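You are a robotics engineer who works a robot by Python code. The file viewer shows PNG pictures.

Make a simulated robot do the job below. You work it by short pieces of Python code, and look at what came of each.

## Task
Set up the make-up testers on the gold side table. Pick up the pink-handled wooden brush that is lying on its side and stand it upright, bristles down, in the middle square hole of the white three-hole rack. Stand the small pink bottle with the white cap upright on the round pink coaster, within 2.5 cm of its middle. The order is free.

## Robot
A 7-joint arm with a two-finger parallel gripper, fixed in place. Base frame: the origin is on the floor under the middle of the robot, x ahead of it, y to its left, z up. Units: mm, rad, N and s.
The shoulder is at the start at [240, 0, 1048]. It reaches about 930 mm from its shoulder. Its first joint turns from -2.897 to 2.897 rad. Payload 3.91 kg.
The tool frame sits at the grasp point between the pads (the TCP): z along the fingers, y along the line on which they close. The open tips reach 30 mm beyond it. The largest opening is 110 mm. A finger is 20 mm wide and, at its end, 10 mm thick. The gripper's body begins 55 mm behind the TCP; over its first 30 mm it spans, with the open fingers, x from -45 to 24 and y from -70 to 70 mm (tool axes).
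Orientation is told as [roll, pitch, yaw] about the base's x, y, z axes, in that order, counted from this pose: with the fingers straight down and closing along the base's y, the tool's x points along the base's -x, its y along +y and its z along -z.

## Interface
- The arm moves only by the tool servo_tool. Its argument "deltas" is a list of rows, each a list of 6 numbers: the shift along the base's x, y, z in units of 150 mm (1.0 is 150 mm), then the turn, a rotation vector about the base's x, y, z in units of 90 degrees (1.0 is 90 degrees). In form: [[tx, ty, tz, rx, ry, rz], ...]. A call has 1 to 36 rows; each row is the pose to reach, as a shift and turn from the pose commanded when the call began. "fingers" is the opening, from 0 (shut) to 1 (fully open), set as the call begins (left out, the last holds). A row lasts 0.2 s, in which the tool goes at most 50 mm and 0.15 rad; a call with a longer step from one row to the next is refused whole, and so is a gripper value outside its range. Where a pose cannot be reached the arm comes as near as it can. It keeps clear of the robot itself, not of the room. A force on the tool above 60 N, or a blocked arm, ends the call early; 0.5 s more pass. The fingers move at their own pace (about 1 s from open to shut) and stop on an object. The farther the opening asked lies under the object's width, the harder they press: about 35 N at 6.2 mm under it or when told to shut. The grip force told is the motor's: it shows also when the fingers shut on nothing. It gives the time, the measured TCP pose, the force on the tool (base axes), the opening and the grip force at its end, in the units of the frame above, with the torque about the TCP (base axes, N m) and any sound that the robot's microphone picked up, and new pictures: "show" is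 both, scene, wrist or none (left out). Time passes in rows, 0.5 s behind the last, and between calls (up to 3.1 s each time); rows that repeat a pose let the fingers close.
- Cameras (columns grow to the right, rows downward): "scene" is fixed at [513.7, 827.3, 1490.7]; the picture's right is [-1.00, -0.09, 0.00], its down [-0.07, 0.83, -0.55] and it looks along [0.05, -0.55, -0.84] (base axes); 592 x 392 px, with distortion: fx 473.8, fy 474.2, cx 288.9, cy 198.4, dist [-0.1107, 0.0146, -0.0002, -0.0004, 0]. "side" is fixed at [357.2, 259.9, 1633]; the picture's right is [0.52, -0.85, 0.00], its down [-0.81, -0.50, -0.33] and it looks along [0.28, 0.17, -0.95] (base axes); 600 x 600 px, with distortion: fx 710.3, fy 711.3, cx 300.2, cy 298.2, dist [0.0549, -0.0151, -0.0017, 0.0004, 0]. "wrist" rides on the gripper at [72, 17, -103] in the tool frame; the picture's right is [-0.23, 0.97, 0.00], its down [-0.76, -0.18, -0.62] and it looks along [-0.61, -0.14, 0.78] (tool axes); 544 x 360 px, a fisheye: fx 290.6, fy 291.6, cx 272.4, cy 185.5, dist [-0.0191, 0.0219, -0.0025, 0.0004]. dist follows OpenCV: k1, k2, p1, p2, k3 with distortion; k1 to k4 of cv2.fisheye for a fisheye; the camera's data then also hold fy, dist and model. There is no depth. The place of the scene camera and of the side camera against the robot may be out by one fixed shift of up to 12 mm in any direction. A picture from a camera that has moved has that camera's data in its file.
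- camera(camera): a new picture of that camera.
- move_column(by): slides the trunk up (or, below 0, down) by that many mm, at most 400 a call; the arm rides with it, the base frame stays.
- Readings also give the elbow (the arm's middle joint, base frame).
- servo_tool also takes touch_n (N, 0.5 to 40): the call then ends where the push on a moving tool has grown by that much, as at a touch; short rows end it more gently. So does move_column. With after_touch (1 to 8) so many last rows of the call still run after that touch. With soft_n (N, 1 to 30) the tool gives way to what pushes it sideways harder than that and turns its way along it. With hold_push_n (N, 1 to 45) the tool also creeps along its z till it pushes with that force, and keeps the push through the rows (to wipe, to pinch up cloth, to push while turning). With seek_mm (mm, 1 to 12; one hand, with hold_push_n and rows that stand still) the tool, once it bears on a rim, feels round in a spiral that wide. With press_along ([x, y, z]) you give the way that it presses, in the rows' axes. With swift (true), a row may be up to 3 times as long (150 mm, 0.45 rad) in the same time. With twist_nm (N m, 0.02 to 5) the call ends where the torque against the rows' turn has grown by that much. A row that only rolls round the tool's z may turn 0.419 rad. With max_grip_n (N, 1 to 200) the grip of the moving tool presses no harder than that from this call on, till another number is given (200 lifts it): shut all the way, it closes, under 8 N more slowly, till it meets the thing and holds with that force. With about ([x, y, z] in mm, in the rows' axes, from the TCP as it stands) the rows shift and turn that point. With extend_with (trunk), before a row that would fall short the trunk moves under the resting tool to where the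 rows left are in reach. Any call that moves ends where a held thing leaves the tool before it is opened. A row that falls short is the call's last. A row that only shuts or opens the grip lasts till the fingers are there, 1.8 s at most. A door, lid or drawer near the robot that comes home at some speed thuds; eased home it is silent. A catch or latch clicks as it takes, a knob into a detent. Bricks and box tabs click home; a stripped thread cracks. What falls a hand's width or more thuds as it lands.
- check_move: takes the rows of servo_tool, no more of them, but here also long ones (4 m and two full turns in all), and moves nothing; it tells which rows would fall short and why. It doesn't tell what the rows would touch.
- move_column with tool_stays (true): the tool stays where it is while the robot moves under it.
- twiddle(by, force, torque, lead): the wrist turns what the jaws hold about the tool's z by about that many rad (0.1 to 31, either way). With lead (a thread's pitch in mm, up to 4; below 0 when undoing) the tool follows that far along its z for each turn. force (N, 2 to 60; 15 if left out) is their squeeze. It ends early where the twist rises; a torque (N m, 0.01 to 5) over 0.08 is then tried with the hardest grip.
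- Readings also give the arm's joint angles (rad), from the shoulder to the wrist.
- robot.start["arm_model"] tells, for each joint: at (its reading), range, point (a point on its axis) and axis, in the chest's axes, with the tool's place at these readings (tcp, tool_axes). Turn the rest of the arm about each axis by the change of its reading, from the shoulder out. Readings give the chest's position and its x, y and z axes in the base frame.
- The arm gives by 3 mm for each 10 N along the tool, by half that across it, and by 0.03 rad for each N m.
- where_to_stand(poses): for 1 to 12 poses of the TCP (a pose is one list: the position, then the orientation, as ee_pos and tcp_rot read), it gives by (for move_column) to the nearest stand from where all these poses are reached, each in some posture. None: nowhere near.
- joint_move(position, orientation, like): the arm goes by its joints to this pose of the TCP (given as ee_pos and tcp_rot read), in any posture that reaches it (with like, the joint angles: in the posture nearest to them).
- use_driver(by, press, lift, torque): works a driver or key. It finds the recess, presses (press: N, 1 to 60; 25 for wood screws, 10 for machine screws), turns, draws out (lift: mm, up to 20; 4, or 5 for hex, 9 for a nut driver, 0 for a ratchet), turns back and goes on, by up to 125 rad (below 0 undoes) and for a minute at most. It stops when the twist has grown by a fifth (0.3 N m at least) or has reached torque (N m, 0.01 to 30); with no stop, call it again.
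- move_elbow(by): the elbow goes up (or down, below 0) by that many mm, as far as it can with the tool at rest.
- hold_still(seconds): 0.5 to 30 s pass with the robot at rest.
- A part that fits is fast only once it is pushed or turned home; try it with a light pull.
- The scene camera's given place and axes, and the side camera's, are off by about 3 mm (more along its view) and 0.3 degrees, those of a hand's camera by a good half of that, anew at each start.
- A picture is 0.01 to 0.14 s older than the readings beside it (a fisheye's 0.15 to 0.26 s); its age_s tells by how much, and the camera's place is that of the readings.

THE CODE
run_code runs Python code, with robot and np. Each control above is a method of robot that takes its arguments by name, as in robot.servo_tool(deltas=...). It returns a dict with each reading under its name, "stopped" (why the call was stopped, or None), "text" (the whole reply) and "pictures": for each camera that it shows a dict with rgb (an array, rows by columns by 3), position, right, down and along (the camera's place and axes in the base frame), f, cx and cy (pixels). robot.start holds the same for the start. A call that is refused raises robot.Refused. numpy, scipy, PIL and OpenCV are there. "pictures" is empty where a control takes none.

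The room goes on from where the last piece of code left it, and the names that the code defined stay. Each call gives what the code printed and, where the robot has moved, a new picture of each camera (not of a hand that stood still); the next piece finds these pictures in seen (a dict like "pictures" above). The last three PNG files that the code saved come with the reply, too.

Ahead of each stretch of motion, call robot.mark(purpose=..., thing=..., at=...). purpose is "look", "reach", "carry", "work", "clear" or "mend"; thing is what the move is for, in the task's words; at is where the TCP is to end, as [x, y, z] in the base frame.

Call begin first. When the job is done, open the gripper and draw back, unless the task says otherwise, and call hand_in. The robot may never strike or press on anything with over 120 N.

Request:
begin()

```text
The code runs in /workdir/runs/start0.
time_s: 0.0
ee_pos: [281.1, 265.5, 1026.7]
tcp_rot: [-0.002, 0.0, 0.001]
wrist_force: [-0.5, -1.0, 0.5]
ft_torque: [-0.03, 0.01, 0.01]
grip_width: 110.2
finger_force: 0.1
joint angles: [-0.182, 1.737, -0.991, 2.407, -1.016, 1.812, -0.435]
elbow: [582.8, 93.3, 1126.8]
trunk travel left (down, up): [-563.0, 120.0]
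chest position: [139.8, 1.4, 1048.4]
chest axes: [[1.0, -0.0002, 0.0], [0.0002, 1.0, 0.0], [0.0, 0.0, 1.0]]
at 0 s; pictures: scene, wrist, side
```

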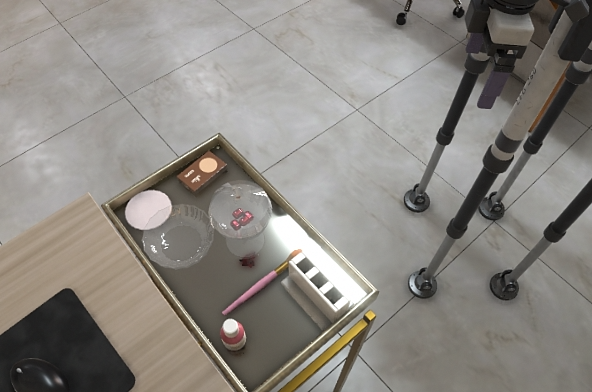

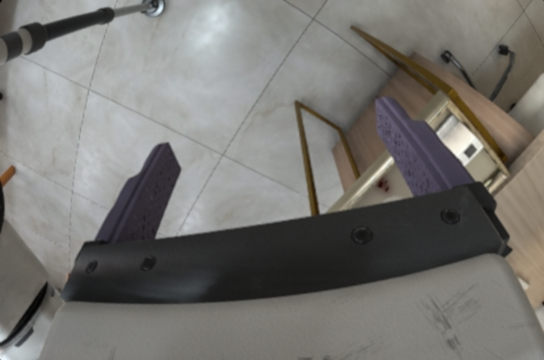

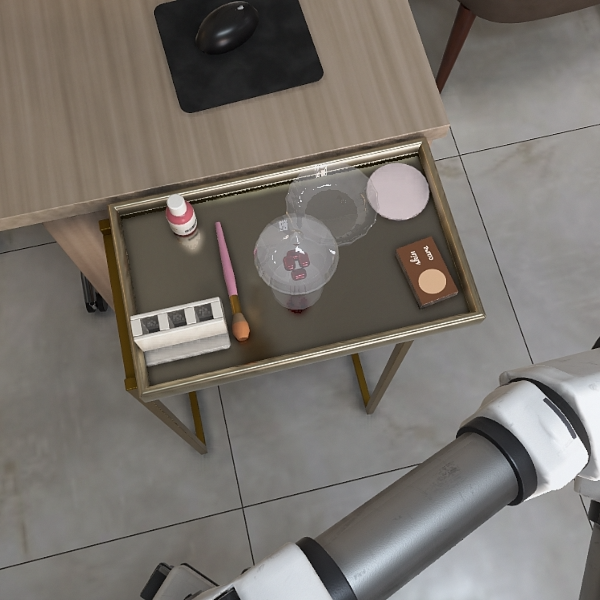

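```python
import cv2, json
from PIL import Image
S=robot.start
for k,v in S.items():
    if k!='pictures': print(k, v)
for c,p in S['pictures'].items():
    print(c,{k:(v if k!='rgb' else v.shape) for k,v in p.items()})
def crop(p,box,sc,name):
    im=Image.fromarray(p['rgb'] if isinstance(p,dict) else p).crop(box)
    im=im.resize((im.width*sc,im.height*sc),Image.BICUBIC); im.save(name)
crop(S['pictures']['side'],(90,120,500,420),3,'a.png')
crop(S['pictures']['scene'],(90,120,400,392),4,'b.png')
```

```text
stopped None
text time_s: 0.0
ee_pos: [281.1, 265.5, 1026.7]
tcp_rot: [-0.002, 0.0, 0.001]
wrist_force: [-0.5, -1.0, 0.5]
ft_torque: [-0.03, 0.01, 0.01]
grip_width: 110.2
finger_force: 0.1
joint angles: [-0.182, 1.737, -0.991, 2.407, -1.016, 1.812, -0.435]
elbow: [582.8, 93.3, 1126.8]
trunk travel left (down, up): [-563.0, 120.0]
chest position: [139.8, 1.4, 1048.4]
chest axes: [[1.0, -0.0002, 0.0], [0.0002, 1.0, 0.0], [0.0, 0.0, 1.0]]
time_s 0.0
ee_pos [281.1, 265.5, 1026.7]
tcp_rot [-0.002, 0.0, 0.001]
wrist_force [-0.5, -1.0, 0.5]
ft_torque [-0.03, 0.01, 0.01]
grip_width 110.2
finger_force 0.1
joint angles [-0.182, 1.737, -0.991, 2.407, -1.016, 1.812, -0.435]
elbow [582.8, 93.3, 1126.8]
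trunk travel left (down, up) [-563.0, 120.0]
chest position [139.8, 1.4, 1048.4]
chest axes [[1.0, -0.0002, 0.0], [0.0002, 1.0, 0.0], [0.0, 0.0, 1.0]]
arm_model {'at': [-0.18064, 1.73713, -0.99152, 2.40681, -1.01596, 1.812, -0.43511], 'range': [[-2.86234, 2.86234], [-1.15192, 2.16421], [-2.56563, 2.56563], [0.03491, 2.56563], [-2.86234, 2.86234], [-2.00713, 2.00713], [-3.00197, 3.00197]], 'point': [[100.0, 0.0, 100.0], [100.0, 0.0, 0.0], [204.8, 19.1, 17.9], [440.8, 92.3, 78.7], [356.0, 164.8, 124.3], [140.5, 265.0, 182.8], [140.5, 265.0, 112.8]], 'axis': [[0.0, 0.0, -1.0], [0.1797, -0.9837, 0.0], [0.9701, 0.1772, 0.1656], [-0.038, -0.5634, 0.8253], [-0.8804, 0.4095, 0.239], [-0.4217, -0.9067, 0.0001], [-0.0001, 0.0, -1.0]], 'slides': [False, False, False, False, False, False, False], 'tcp': [140.5, 265.0, -22.2], 'tool_axes': [[-1.0, 0.0002, 0.0001], [0.0002, 1.0, 0.0], [-0.0001, 0.0, -1.0]]}
scene {'position': array([ 513.7,  827.3, 1490.7]), 'right': array([-0.996 , -0.0888,  0.    ]), 'down': array([-0.0743,  0.8337, -0.5472]), 'along': array([ 0.0486, -0.545 , -0.837 ]), 'f': 473.8, 'cx': 288.9, 'cy': 198.4, 'fy': 474.2, 'dist': array([-0.1107,  0.0146, -0.0002, -0.0004,  0.    ]), 'model': 'radial', 'age_s': 0.116, 'rgb': (392, 592, 3)}
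wrist {'position': array([ 207.2,  283. , 1128. ]), 'right': array([0.2273, 0.9739, 0.0011]), 'down': array([ 0.7612, -0.1783,  0.6236]), 'along': array([ 0.6075, -0.1409, -0.7818]), 'f': 290.6, 'cx': 272.4, 'cy': 185.5, 'fy': 291.6, 'dist': array([-0.0191,  0.0219, -0.0025,  0.0004]), 'model': 'fisheye', 'age_s': 0.194, 'rgb': (360, 544, 3)}
side {'position': array([ 357.2,  259.9, 1633. ]), 'right': array([ 0.5239, -0.8518,  0.    ]), 'down': array([-0.805 , -0.4951, -0.3268]), 'along': array([ 0.2783,  0.1712, -0.9451]), 'f': 710.3, 'cx': 300.2, 'cy': 298.2, 'fy': 711.3, 'dist': array([ 0.0549, -0.0151, -0.0017,  0.0004,  0.    ]), 'model': 'radial', 'age_s': 0.107, 'rgb': (600, 600, 3)}
at 0 s; pictures: a.png, b.png
```

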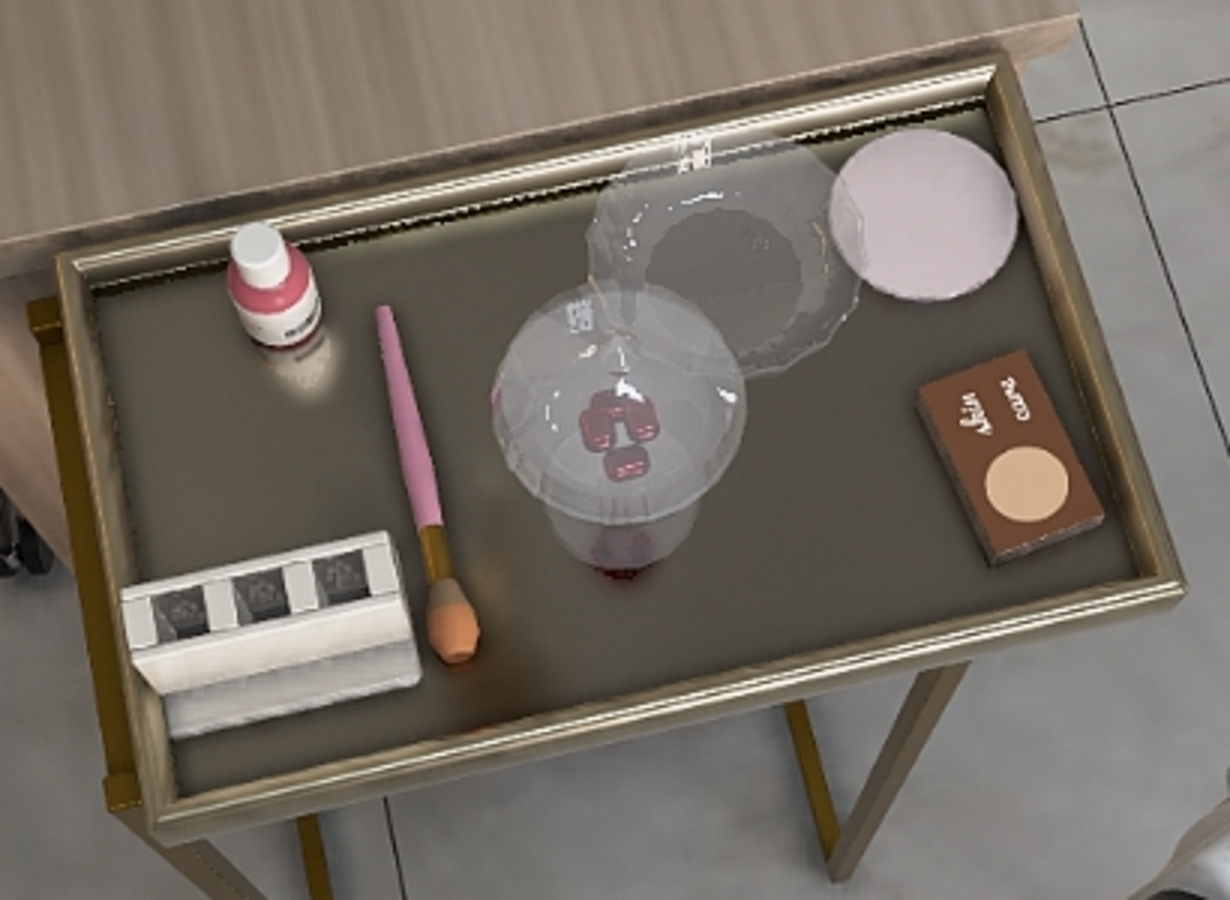

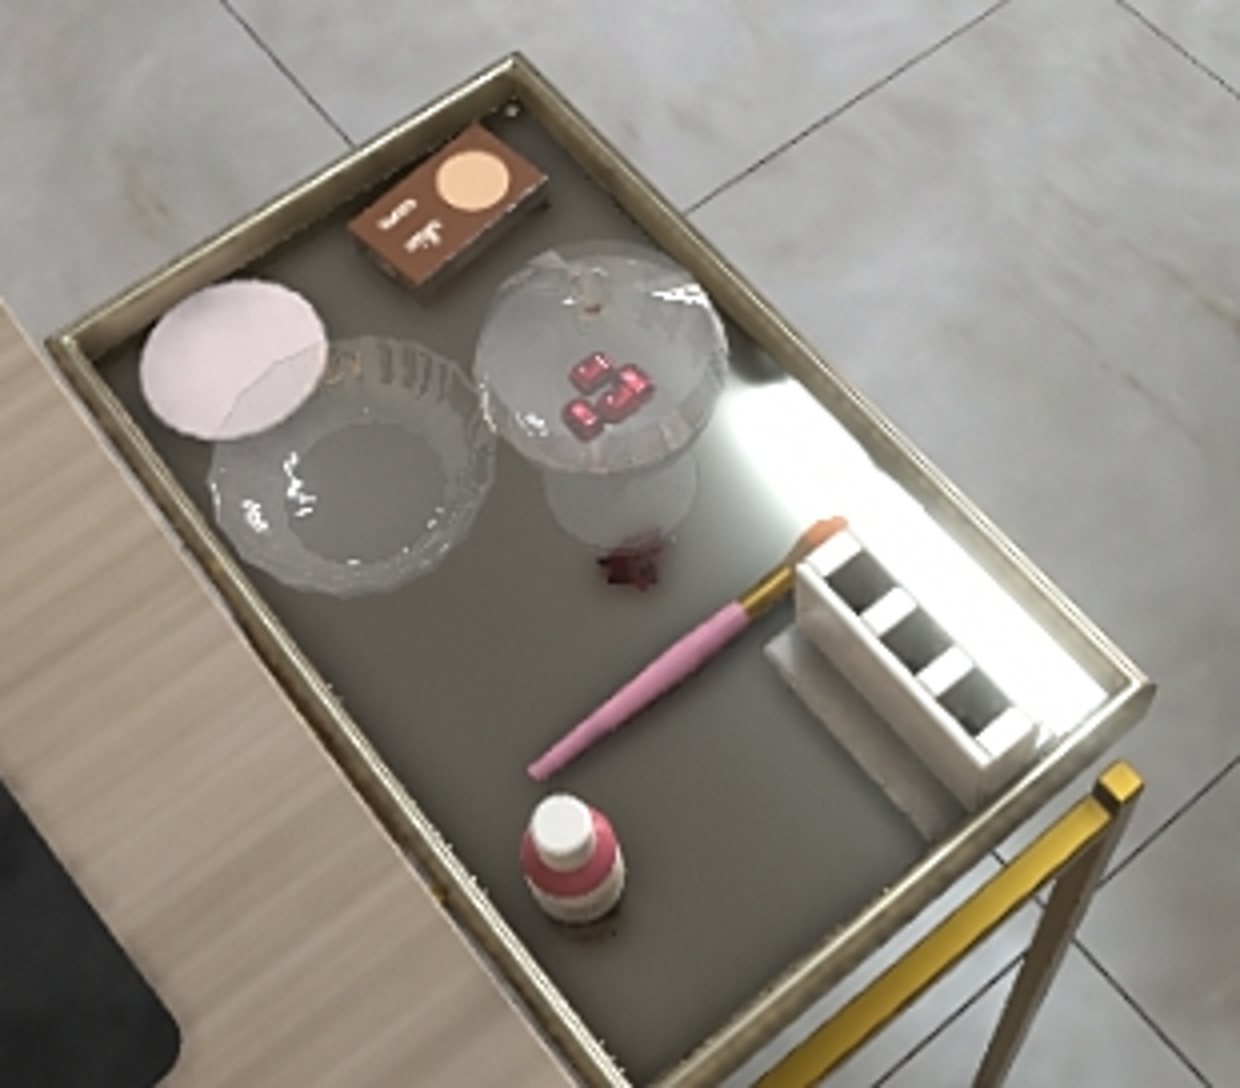

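```python
def Kof(p): return np.array([[p['f'],0,p['cx']],[0,p['fy'],p['cy']],[0,0,1.]])
def Rof(p): return np.array([p['right'],p['down'],p['along']],float)
def ray(p,uv):
    pts=np.array(uv,float).reshape(1,1,2)
    if p['model']=='fisheye': n=cv2.fisheye.undistortPoints(pts,Kof(p),np.array(p['dist'],float))
    else: n=cv2.undistortPoints(pts,Kof(p),np.array(p['dist'],float))
    d=Rof(p).T@np.array([n[0,0,0],n[0,0,1],1.]); return np.array(p['position'],float),d/np.linalg.norm(d)
def proj(p,X):
    X=np.array(X,float).reshape(-1,3); Y=(X-p['position'])@Rof(p).T
    if p['model']=='fisheye': u,_=cv2.fisheye.projectPoints(Y.reshape(-1,1,3),np.zeros(3),np.zeros(3),Kof(p),np.array(p['dist'],float))
    else: u,_=cv2.projectPoints(Y.reshape(-1,1,3),np.zeros(3),np.zeros(3),Kof(p),np.array(p['dist'],float))
    return u.reshape(-1,2)
def tri(*obs):
    A=np.zeros((3,3));b=np.zeros(3);rs=[]
    for p,uv in obs:
        o,d=ray(p,uv);M=np.eye(3)-np.outer(d,d);A+=M;b+=M@o;rs.append((o,M))
    X=np.linalg.solve(A,b); return X,[round(float(np.linalg.norm(M@(X-o))),1) for o,M in rs]
def onz(p,uv,z):
    o,d=ray(p,uv); return o+d*(z-o[2])/d[2]
def avgpic(c,n=6):
    ps=[robot.camera(camera=c)['pictures'][c] for i in range(n)]
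    q=dict(ps[-1]); q['rgb']=np.mean([x['rgb'].astype(float) for x in ps],0).round().astype(np.uint8); return q
from PIL import ImageDraw
def zoom(p,box,sc,name,pts=None,lines=None,grid=10):
    im=Image.fromarray(p['rgb']).crop(box); im=im.resize((im.width*sc,im.height*sc),Image.BICUBIC)
    d=ImageDraw.Draw(im)
    T=lambda u:((u[0]-box[0]+.5)*sc,(u[1]-box[1]+.5)*sc)
    if grid:
        for x in range(-(-box[0]//grid)*grid,box[2],grid):
            X=T((x,0))[0]; d.line([(X,0),(X,8)],fill=(255,255,0)); d.text((X+2,8),str(x),fill=(255,255,0))
        for y in range(-(-box[1]//grid)*grid,box[3],grid):
            Y=T((0,y))[1]; d.line([(0,Y),(8,Y)],fill=(255,255,0)); d.text((10,Y-5),str(y),fill=(255,255,0))
        for x in range(-(-box[0]//grid)*grid,box[2],grid):
            for y in range(-(-box[1]//grid)*grid,box[3],grid):
                X,Y=T((x,y)); d.ellipse([X-1,Y-1,X+1,Y+1],fill=(0,255,255))
    if pts is not None:
        for u in proj(p,pts):
            X,Y=T(u); d.ellipse([X-3,Y-3,X+3,Y+3],outline=(255,0,0))
    for L in (lines or []):
        d.line([T(u) for u in proj(p,L)],fill=(0,255,0))
    im.save(name)
sc0=avgpic('scene'); sd0=avgpic('side')
zoom(sd0,(120,280,260,380),9,'a.png')
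zoom(sc0,(270,235,380,340),10,'b.png')
print(robot.camera(camera='side')['text'])
```

```text
taken
at 0 s; pictures: a.png, b.png
```

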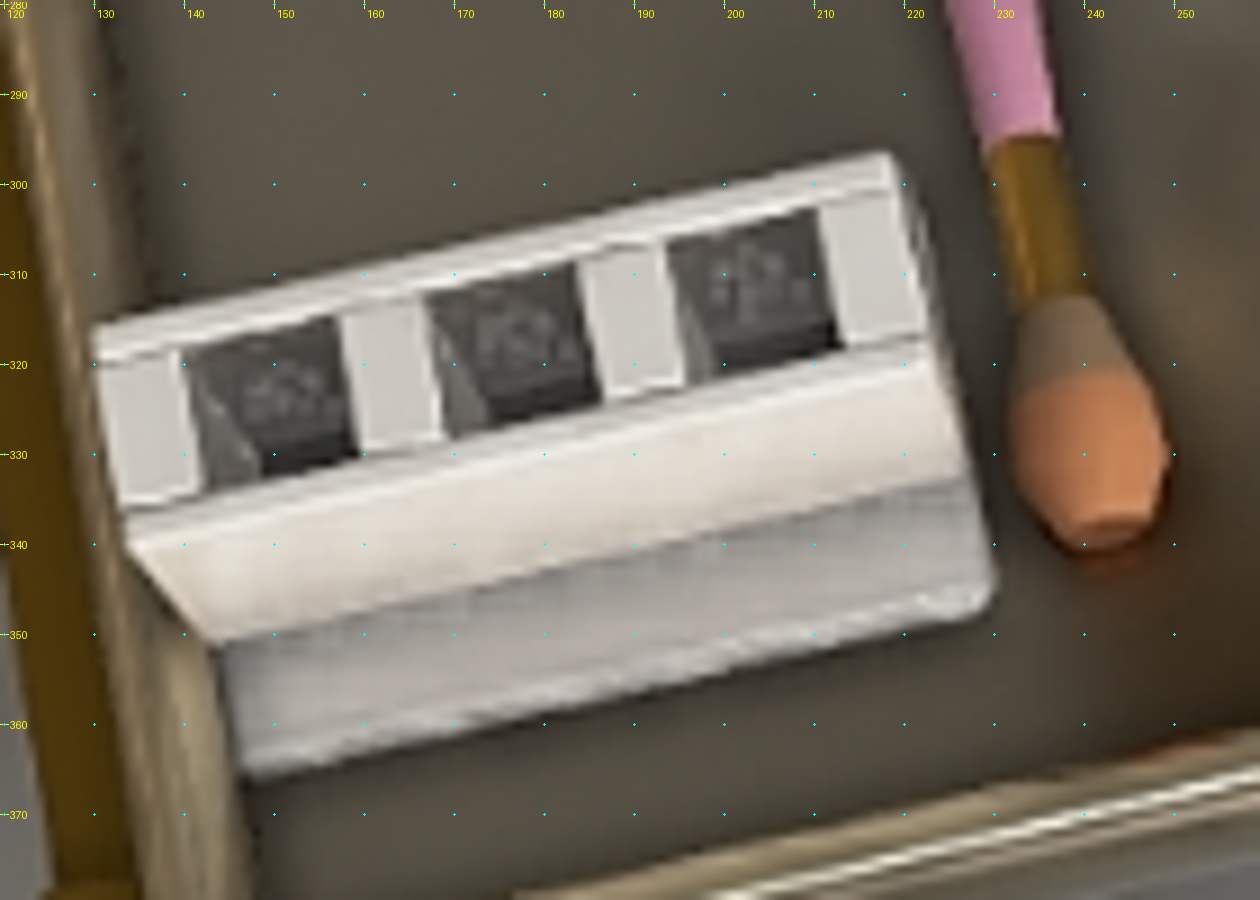

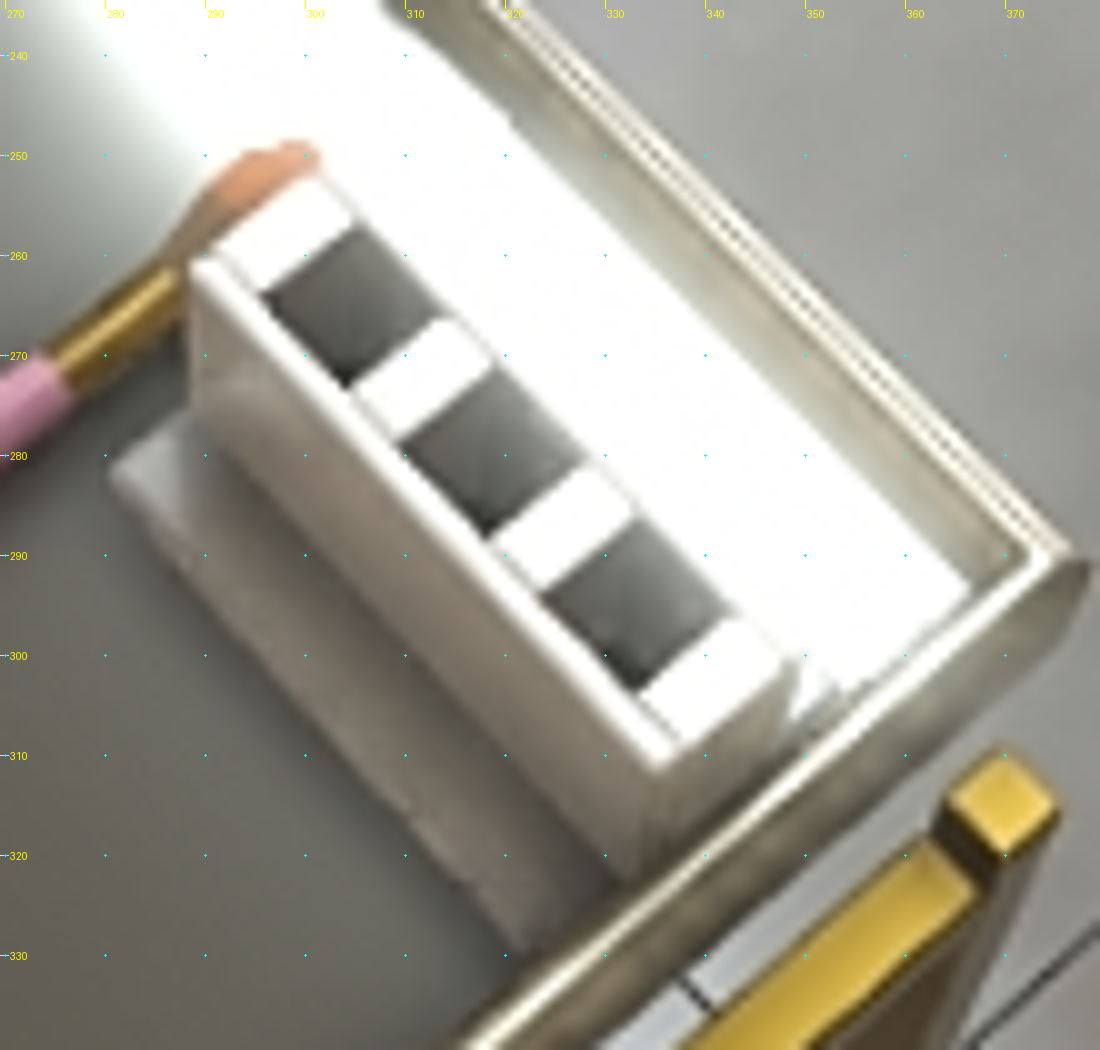

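```python
zoom(sd0,(150,185,260,305),9,'a.png')
zoom(sc0,(205,260,295,360),11,'b.png')
def Z(box,sc,X,Y): return (X/sc-.5+box[0],Y/sc-.5+box[1])
sdz=lambda X,Y:Z((120,280),9,X,Y); scz=lambda X,Y:Z((270,235),10,X,Y)
pairs={'h1_a':((818,207),(262,293)),'h1_b':((846,346),(358,224)),'h1_c':((690,385),(447,315)),'h1_d':((665,243),(350,388)),
'h2_a':((578,262),(396,443)),'h2_b':((604,402),(496,367)),'h2_c':((446,440),(587,461)),'h2_d':((423,294),(488,540)),
'h3_a':((336,316),(538,595)),'h3_b':((360,455),(637,517)),'h3_c':((203,492),(731,613)),'h3_d':((180,350),(636,694)),
'top_far_r':((890,150),(188,260)),'top_far_l':((91,327),(660,772)),'top_near_l':((127,542),(797,655))}
RK={}
for k,(a,b) in pairs.items():
    X,e=tri((sd0,sdz(*a)),(sc0,scz(*b))); RK[k]=X; print(k,X.round(1),e)
```

```text
h1_a [535.1 502.  804.2] [3.5, 3.5]
h1_b [520.8 488.  803.1] [3.5, 3.5]
h1_c [505.3 502.8 803.1] [3.3, 3.3]
h1_d [520.  517.  803.8] [3.5, 3.5]
h2_a [511.9 525.6 803.4] [3.2, 3.2]
h2_b [497.1 511.3 803.5] [3.4, 3.4]
h2_c [481.8 526.3 803.7] [3.1, 3.1]
h2_d [496.8 540.8 804. ] [3.4, 3.4]
h3_a [488.3 549.1 803.6] [3.2, 3.2]
h3_b [473.8 535.  803.8] [3.3, 3.3]
h3_c [458.7 549.8 804.2] [3.2, 3.2]
h3_d [473.  564.1 804.4] [3.5, 3.5]
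top_far_r [547.1 497.8 805.2] [3.2, 3.2]
top_far_l [469.1 576.2 804.7] [3.7, 3.7]
top_near_l [448.  555.1 802.2] [3.0, 3.0]
at 0 s; pictures: a.png, b.png
```

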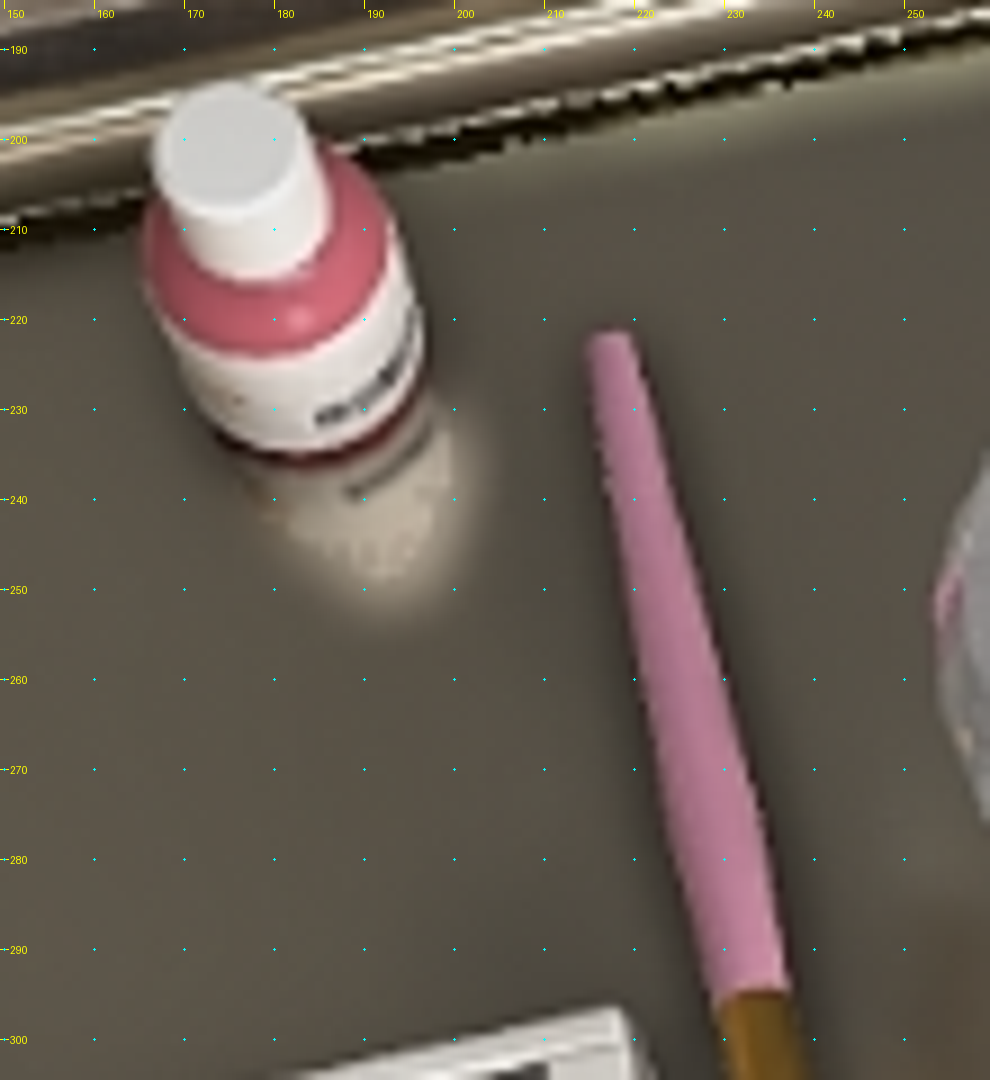

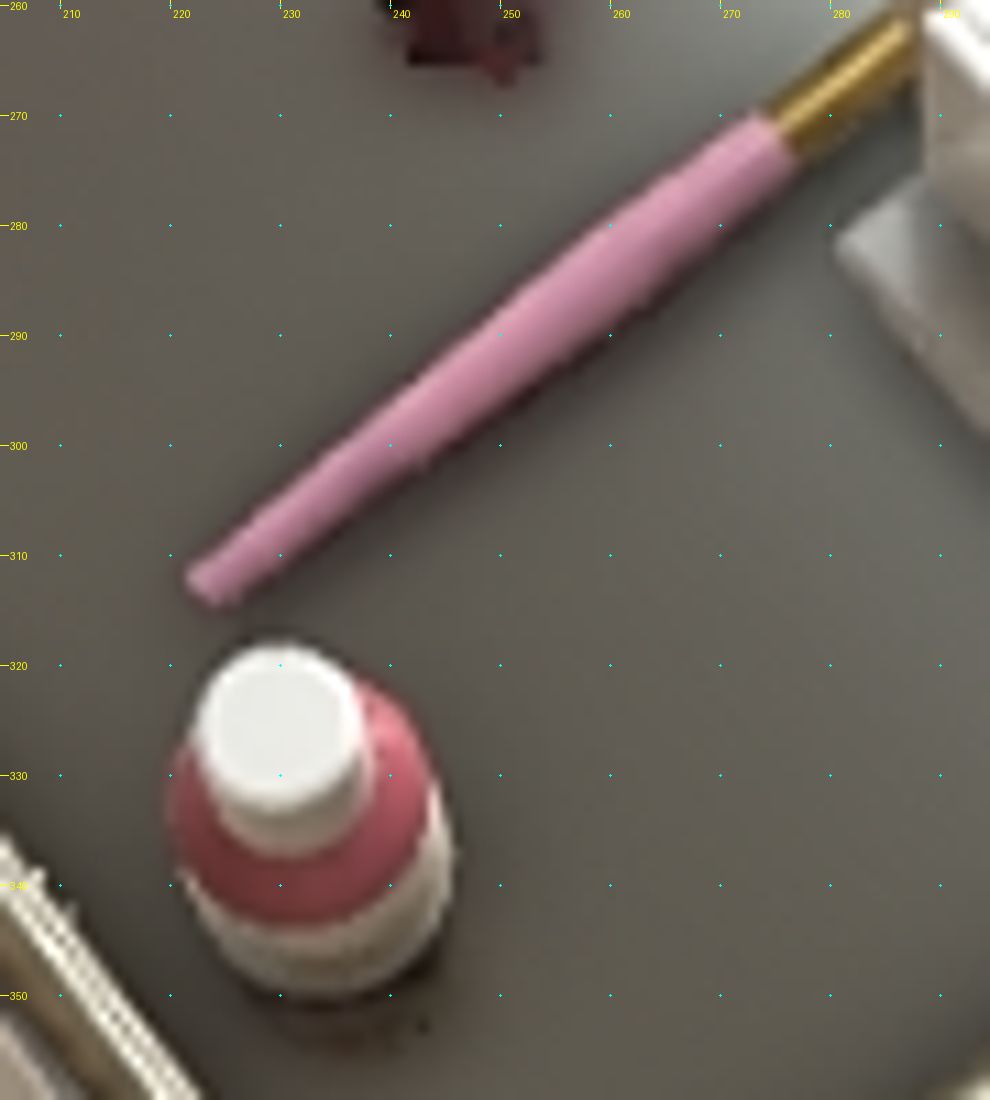

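```python
sdz2=lambda X,Y:Z((150,185),9,X,Y); scz2=lambda X,Y:Z((205,260),11,X,Y)
P={}
for k,(a,b) in {'cap_top':((228,146),(279,725)),'handle_end':((607,335),(200,590)),'ferrule_start':((750,998),(778,142))}.items():
    X,e=tri((sd0,sdz2(*a)),(sc0,scz2(*b))); P[k]=X; print(k,X.round(1),e)
X,e=tri((sd0,sdz(1110,535)),(sc0,scz(318,160))); print('tip?',X,e)
sdz3=lambda X,Y:Z((90,120),3,X,Y); scz3=lambda X,Y:Z((90,120),4,X,Y)
for k,(a,b) in {'coaster':((924,213),(234,359)),'box_disc':((1027,484),(472,181)),'tray_c_near_r':((1180,590),(514,58)),'tray_c_far_r':((1003,60),(56,341)),'tray_near_l':((158,828),(1148,683)),'knob':((620,345),(592,295)),'candy':((627,462),(592,370)),'dish_rim':((620,402),(602,358)),'bowl_rim':((727,252),(351,468)),'bowl_bot':((725,280),(366,495))}.items():
    X,e=tri((sd0,sdz3(*a)),(sc0,scz3(*b))); P[k]=X; print(k,X.round(1),e)
zoom(sd0,(240,140,450,330),6,'a.png')
zoom(sc0,(100,160,290,285),7,'b.png')
```

```text
cap_top [623.  614.2 813.3] [3.6, 3.6]
handle_end [647.9 575.  749.5] [3.7, 3.7]
ferrule_start [569.7 497.1 753.6] [3.5, 3.5]
tip? [527.74836209 453.11831034 755.27441469] [2.4, 2.4]
coaster [820.4 388.5 745.8] [3.2, 3.2]
box_disc [723.7 284.3 756.6] [2.4, 2.4]
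tray_c_near_r [715.8 205.5 757.1] [1.6, 1.6]
tray_c_far_r [902.3 393.9 758.4] [3.2, 3.2]
tray_near_l [399.9 518.5 761.8] [3.4, 3.4]
knob [630.8 437.3 898.2] [4.8, 4.8]
candy [629.8 425.5 817.4] [6.0, 6.0]
dish_rim [630.  435.8 849.8] [3.2, 3.2]
bowl_rim [746.  451.4 767.2] [3.3, 3.3]
bowl_bot [744.8 450.7 741.1] [3.5, 3.5]
at 0 s; pictures: a.png, b.png
```

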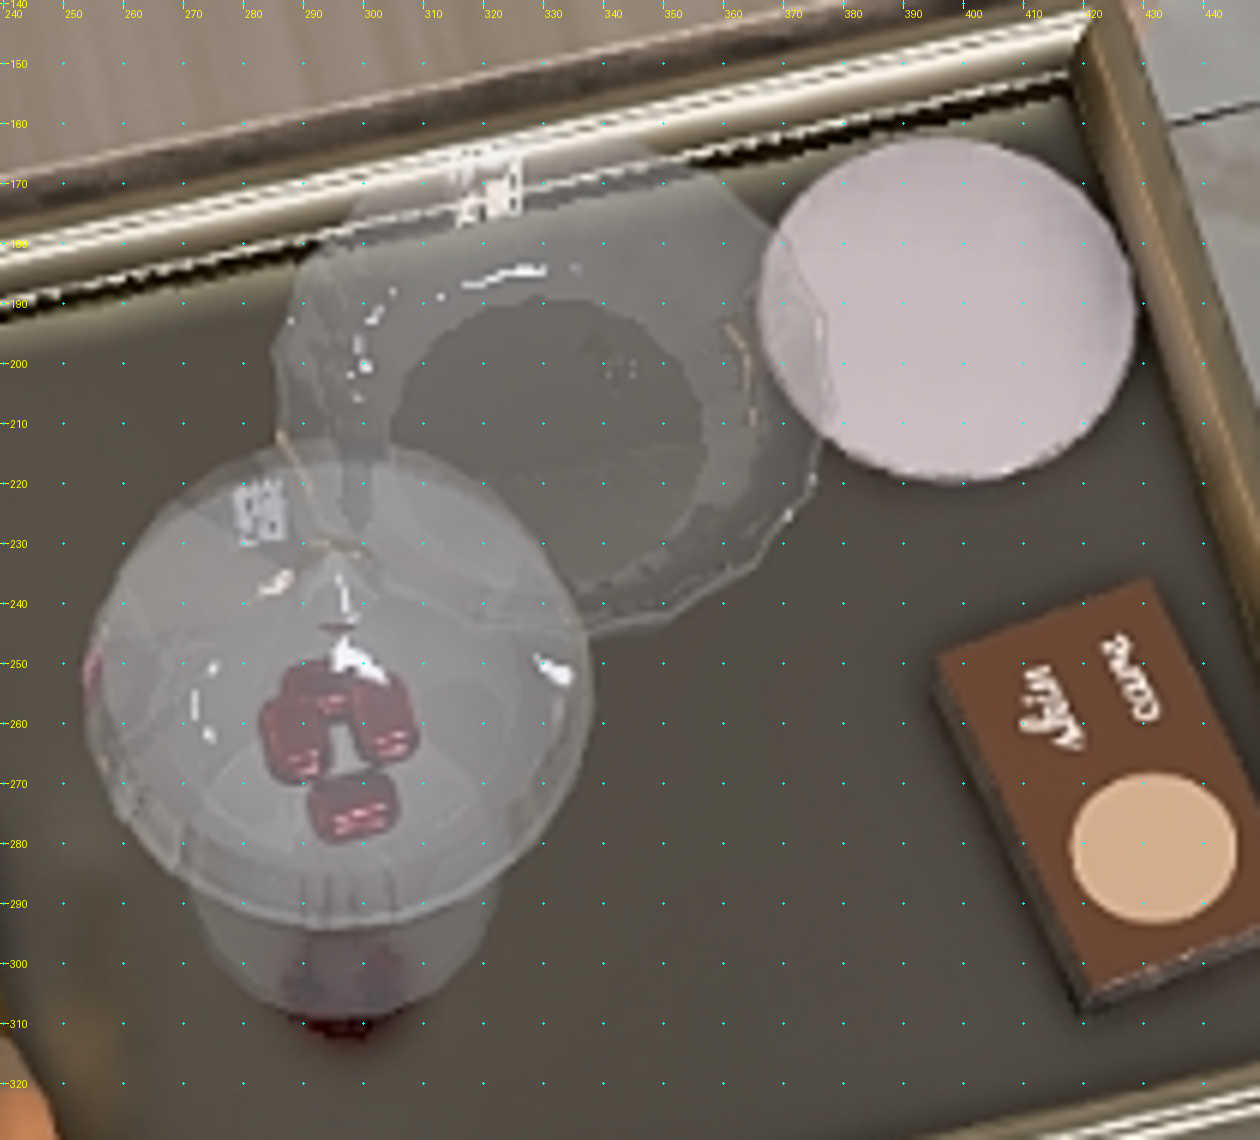

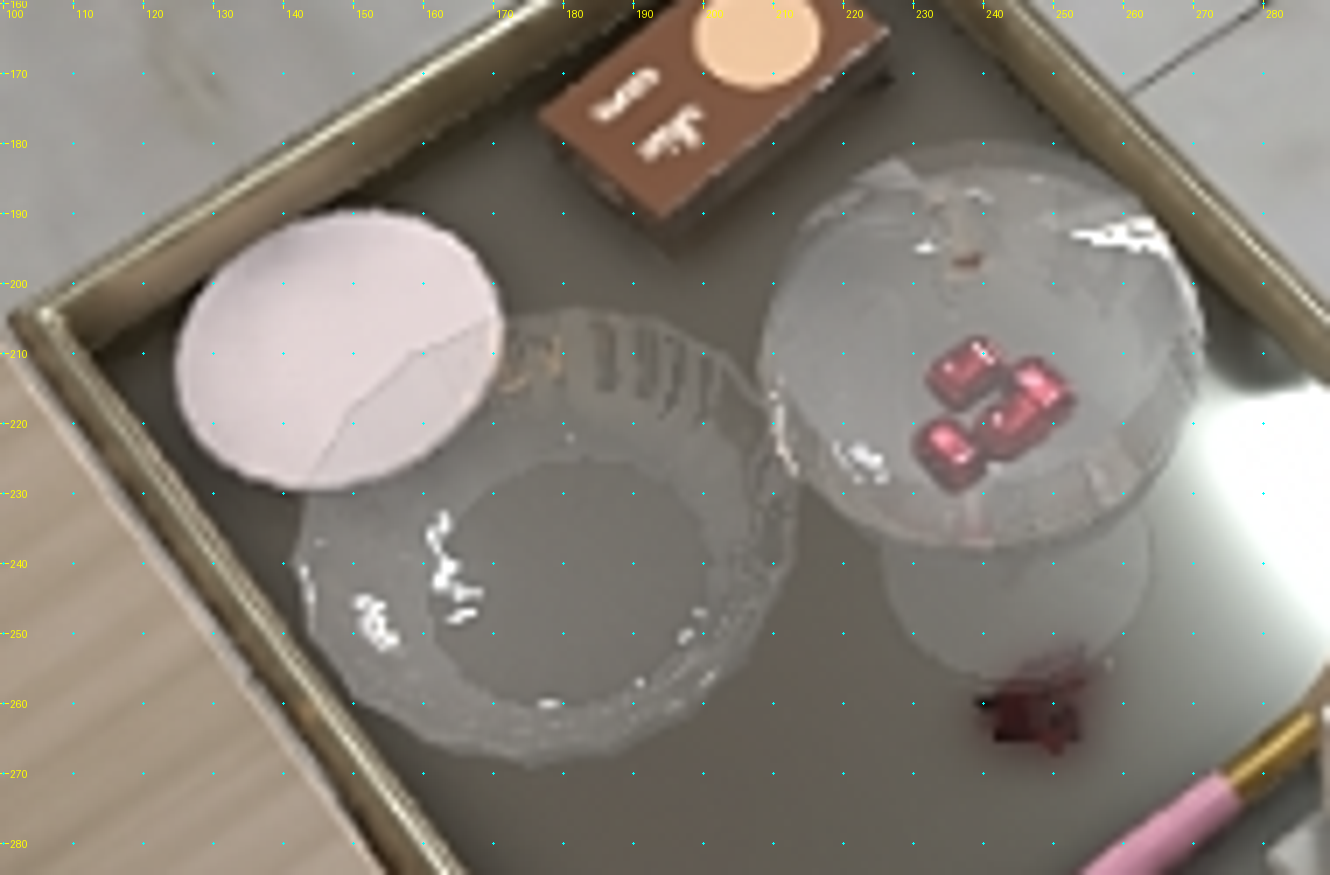

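```python
from scipy.spatial.transform import Rotation as Rot
R0=np.diag([-1.,1,-1])
def Rtool(rpy): return Rot.from_euler('xyz',rpy).as_matrix()@R0
def rpy_of(R): return Rot.from_matrix(R@R0.T).as_euler('xyz')
U=np.array([1,1,0])/2**.5; V=np.array([-1,1,0])/2**.5; EZ=np.array([0,0,1.])
def uv(X): X=np.array(X,float); return np.array([X@U,X@V,X[2]])
def xy(u,v,z): return u*U+v*V+z*EZ
for k,X in {**P,**RK}.items(): print(k,uv(X).round(1))
print('desk',tri((sd0,(450,124)),(sc0,(88,191))))
p0=np.array(S['ee_pos']);Rt=Rtool(S['tcp_rot'])
pts=[p0+Rt@np.array(a) for a in [(0,55,30),(0,-55,30),(0,65,30),(0,-65,30),(0,0,0),(72,17,-103)]]
zoom(sc0,(440,0,592,130),8,'a.png',pts=pts)
wr0=avgpic('wrist')
zoom(wr0,(0,0,544,360),2,'b.png',pts=pts[:5]+[p0+Rt@np.array(a) for a in [(10,55,30),(-10,55,30),(10,-55,30),(-10,-55,30),(10,55,0),(-10,55,0),(10,-55,0),(-10,-55,0)]],grid=50)
```

```text
cap_top [874.8  -6.2 813.3]
handle_end [864.7 -51.6 749.5]
ferrule_start [754.3 -51.3 753.6]
coaster [ 854.8 -305.4  745.8]
box_disc [ 712.8 -310.7  756.6]
tray_c_near_r [ 651.5 -360.8  757.1]
tray_c_far_r [ 916.5 -359.5  758.4]
tray_near_l [649.4  83.8 761.8]
knob [ 755.2 -136.9  898.2]
candy [ 746.2 -144.5  817.4]
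dish_rim [ 753.6 -137.3  849.8]
bowl_rim [ 846.7 -208.3  767.2]
bowl_bot [ 845.3 -208.   741.1]
h1_a [733.3 -23.4 804.2]
h1_b [713.3 -23.2 803.1]
h1_c [712.9  -1.8 803.1]
h1_d [733.2  -2.1 803.8]
h2_a [733.6   9.7 803.4]
h2_b [713.1  10.  803.5]
h2_c [712.8  31.5 803.7]
h2_d [733.7  31.1 804. ]
h3_a [733.6  43.  803.6]
h3_b [713.3  43.3 803.8]
h3_c [713.1  64.5 804.2]
h3_d [733.3  64.5 804.4]
top_far_r [738.9 -34.8 805.2]
top_far_l [739.1  75.8 804.7]
top_near_l [709.3  75.7 802.2]
desk (array([936.10690253, 372.92764559, 768.95533526]), [3.2, 3.2])
at 0 s; pictures: a.png, b.png
```

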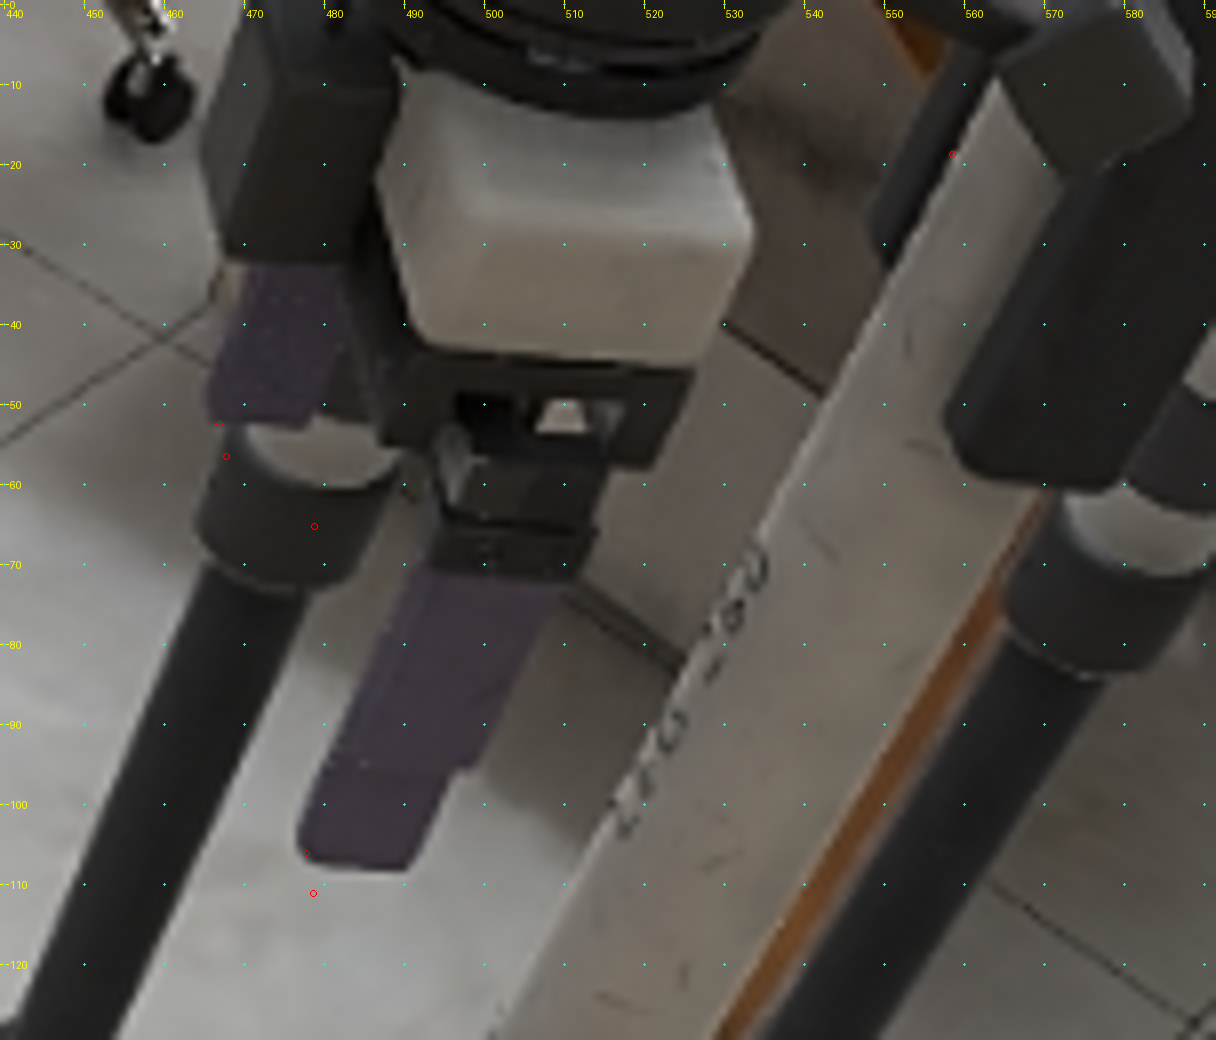

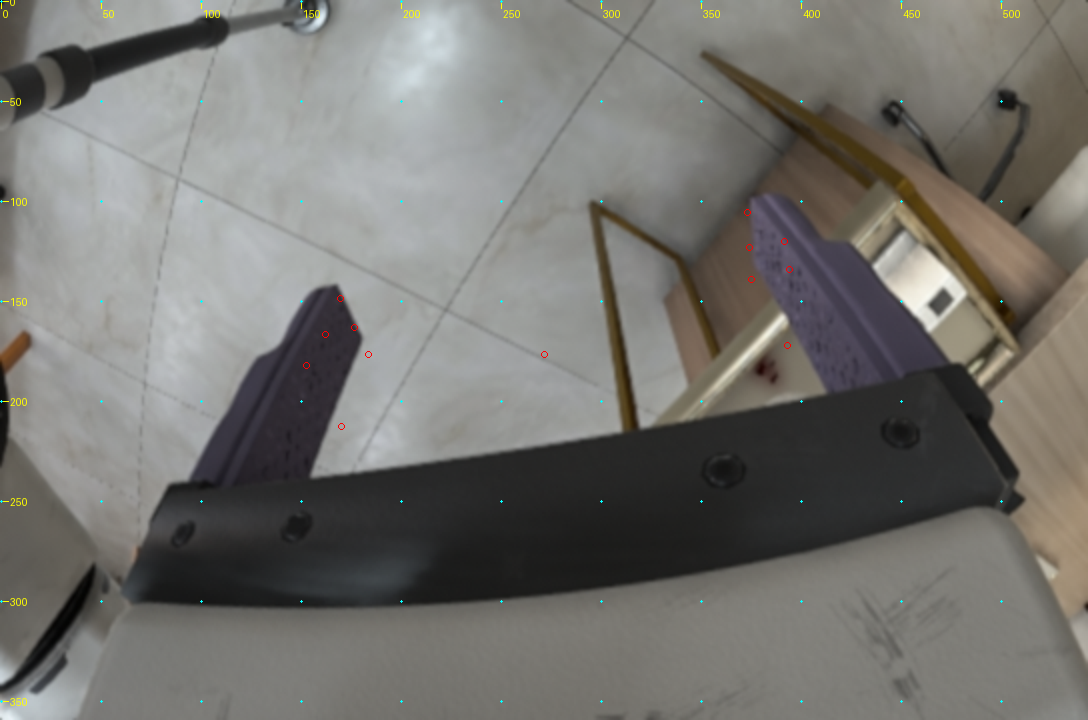

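```python
def on_tool_y(p,uvp,y,p0,Rt):
    o,d=ray(p,uvp); o=Rt.T@(o-p0); d=Rt.T@d; return o+d*(y-o[1])/d[1]
for uvp,y in [((167,142),-55),((180.5,169),-55),((113,241),-55),((155,237),-55),((375,98),55),((375,123),55),((414,195),55),((434,192),55)]:
    print(uvp,on_tool_y(wr0,uvp,y,p0,Rt).round(1))
print(Rt.T@(wr0['position']-p0), wr0['position'])
AM=S['arm_model']
def fk(q,chest):
    T=np.eye(4); pts=[]
    for i in range(7):
        a=np.array(AM['axis'][i]);a=a/np.linalg.norm(a);pt=np.array(AM['point'][i])
        pts.append((T@np.r_[pt,1])[:3]+chest)
        R=Rot.from_rotvec(a*(q[i]-AM['at'][i])).as_matrix();M=np.eye(4);M[:3,:3]=R;M[:3,3]=pt-R@pt;T=T@M
    return (T@np.r_[AM['tcp'],1])[:3]+chest, T[:3,:3]@np.array(AM['tool_axes']).T, pts
print(fk(S['joint angles'],np.array(S['chest position'])))
def Rfrom(z,x):
    z=np.array(z,float);z/=np.linalg.norm(z);x=np.array(x,float);x-=z*(x@z);x/=np.linalg.norm(x);return np.array([x,np.cross(z,x),z]).T
def pose(p,R): return [float(a) for a in list(p)+list(rpy_of(R))]
Rb=Rfrom(-EZ,-U)
print('bottle',robot.where_to_stand(poses=[pose(xy(875,-6,800),Rb),pose(xy(875,-6,900),Rb),pose(xy(855,-305,800),Rb),pose(xy(880,-150,900),Rb)])['text'])
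for a in [0,15,30,45]:
    r=np.radians(a)
    Rg=Rfrom(-np.cos(r)*EZ-np.sin(r)*U,-U); Ri=Rfrom(np.cos(r)*U-np.sin(r)*EZ,-EZ)
    print(a,robot.where_to_stand(poses=[pose(xy(800,-51,750)-22*Rg[:,2],Rg)])['text'],'|',robot.where_to_stand(poses=[pose(xy(723,20,850)-22*Ri[:,2],Ri),pose(xy(723,20,930)-22*Ri[:,2],Ri)])['text'])
zoom(wr0,(80,120,200,250),8,'a.png');zoom(wr0,(360,80,480,210),8,'b.png')
```

```text
(167, 142) [ 14.2 -55.   30.2]
(180.5, 169) [ -4.7 -55.   30.8]
(113, 241) [ 15.9 -55.  -41.5]
(155, 237) [ -5.3 -55.  -20.6]
(375, 98) [16. 55. 26.]
(375, 123) [ 0.7 55.  28.7]
(414, 195) [ -2.6  55.  -24.6]
(434, 192) [ 11.5  55.  -39.3]
[  73.88246305   17.37125622 -101.33494516] [ 207.2  283.  1128. ]
(array([ 279.89898849,  266.42833645, 1026.28520152]), array([[-9.99999182e-01, -1.28327419e-03, -1.97325041e-04],
       [-1.28337446e-03,  9.99999067e-01,  5.08835116e-04],
       [ 1.96671882e-04,  5.09107937e-04, -9.99999856e-01]]), [array([ 239.8,    1.4, 1148.4]), array([ 239.8,    1.4, 1048.4]), array([ 344.57621475,   20.64293141, 1066.28615143]), array([ 580.48353197,   94.15490107, 1127.06943859]), array([ 495.57261812,  166.49727156, 1172.71336635]), array([ 279.91894015,  266.32399407, 1231.28517399]), array([ 279.91212739,  266.35962368, 1161.28518339])])
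bottle by: None
code6:24: UserWarning: Gimbal lock detected. Setting third angle to zero since it is not possible to uniquely determine all angles.
  print(a,robot.where_to_stand(poses=[pose(xy(800,-51,750)-22*Rg[:,2],Rg)])['text'],'|',robot.where_to_stand(poses=[pose(xy(723,20,850)-22*Ri[:,2],Ri),pose(xy(723,20,930)-22*Ri[:,2],Ri)])['text'])
0 by: 0.0 | by: 0.0
15 by: None | by: 0.0
30 by: None | by: 0.0
45 by: None | by: 0.0
at 0 s; pictures: scene, wrist, side, a.png, b.png
```

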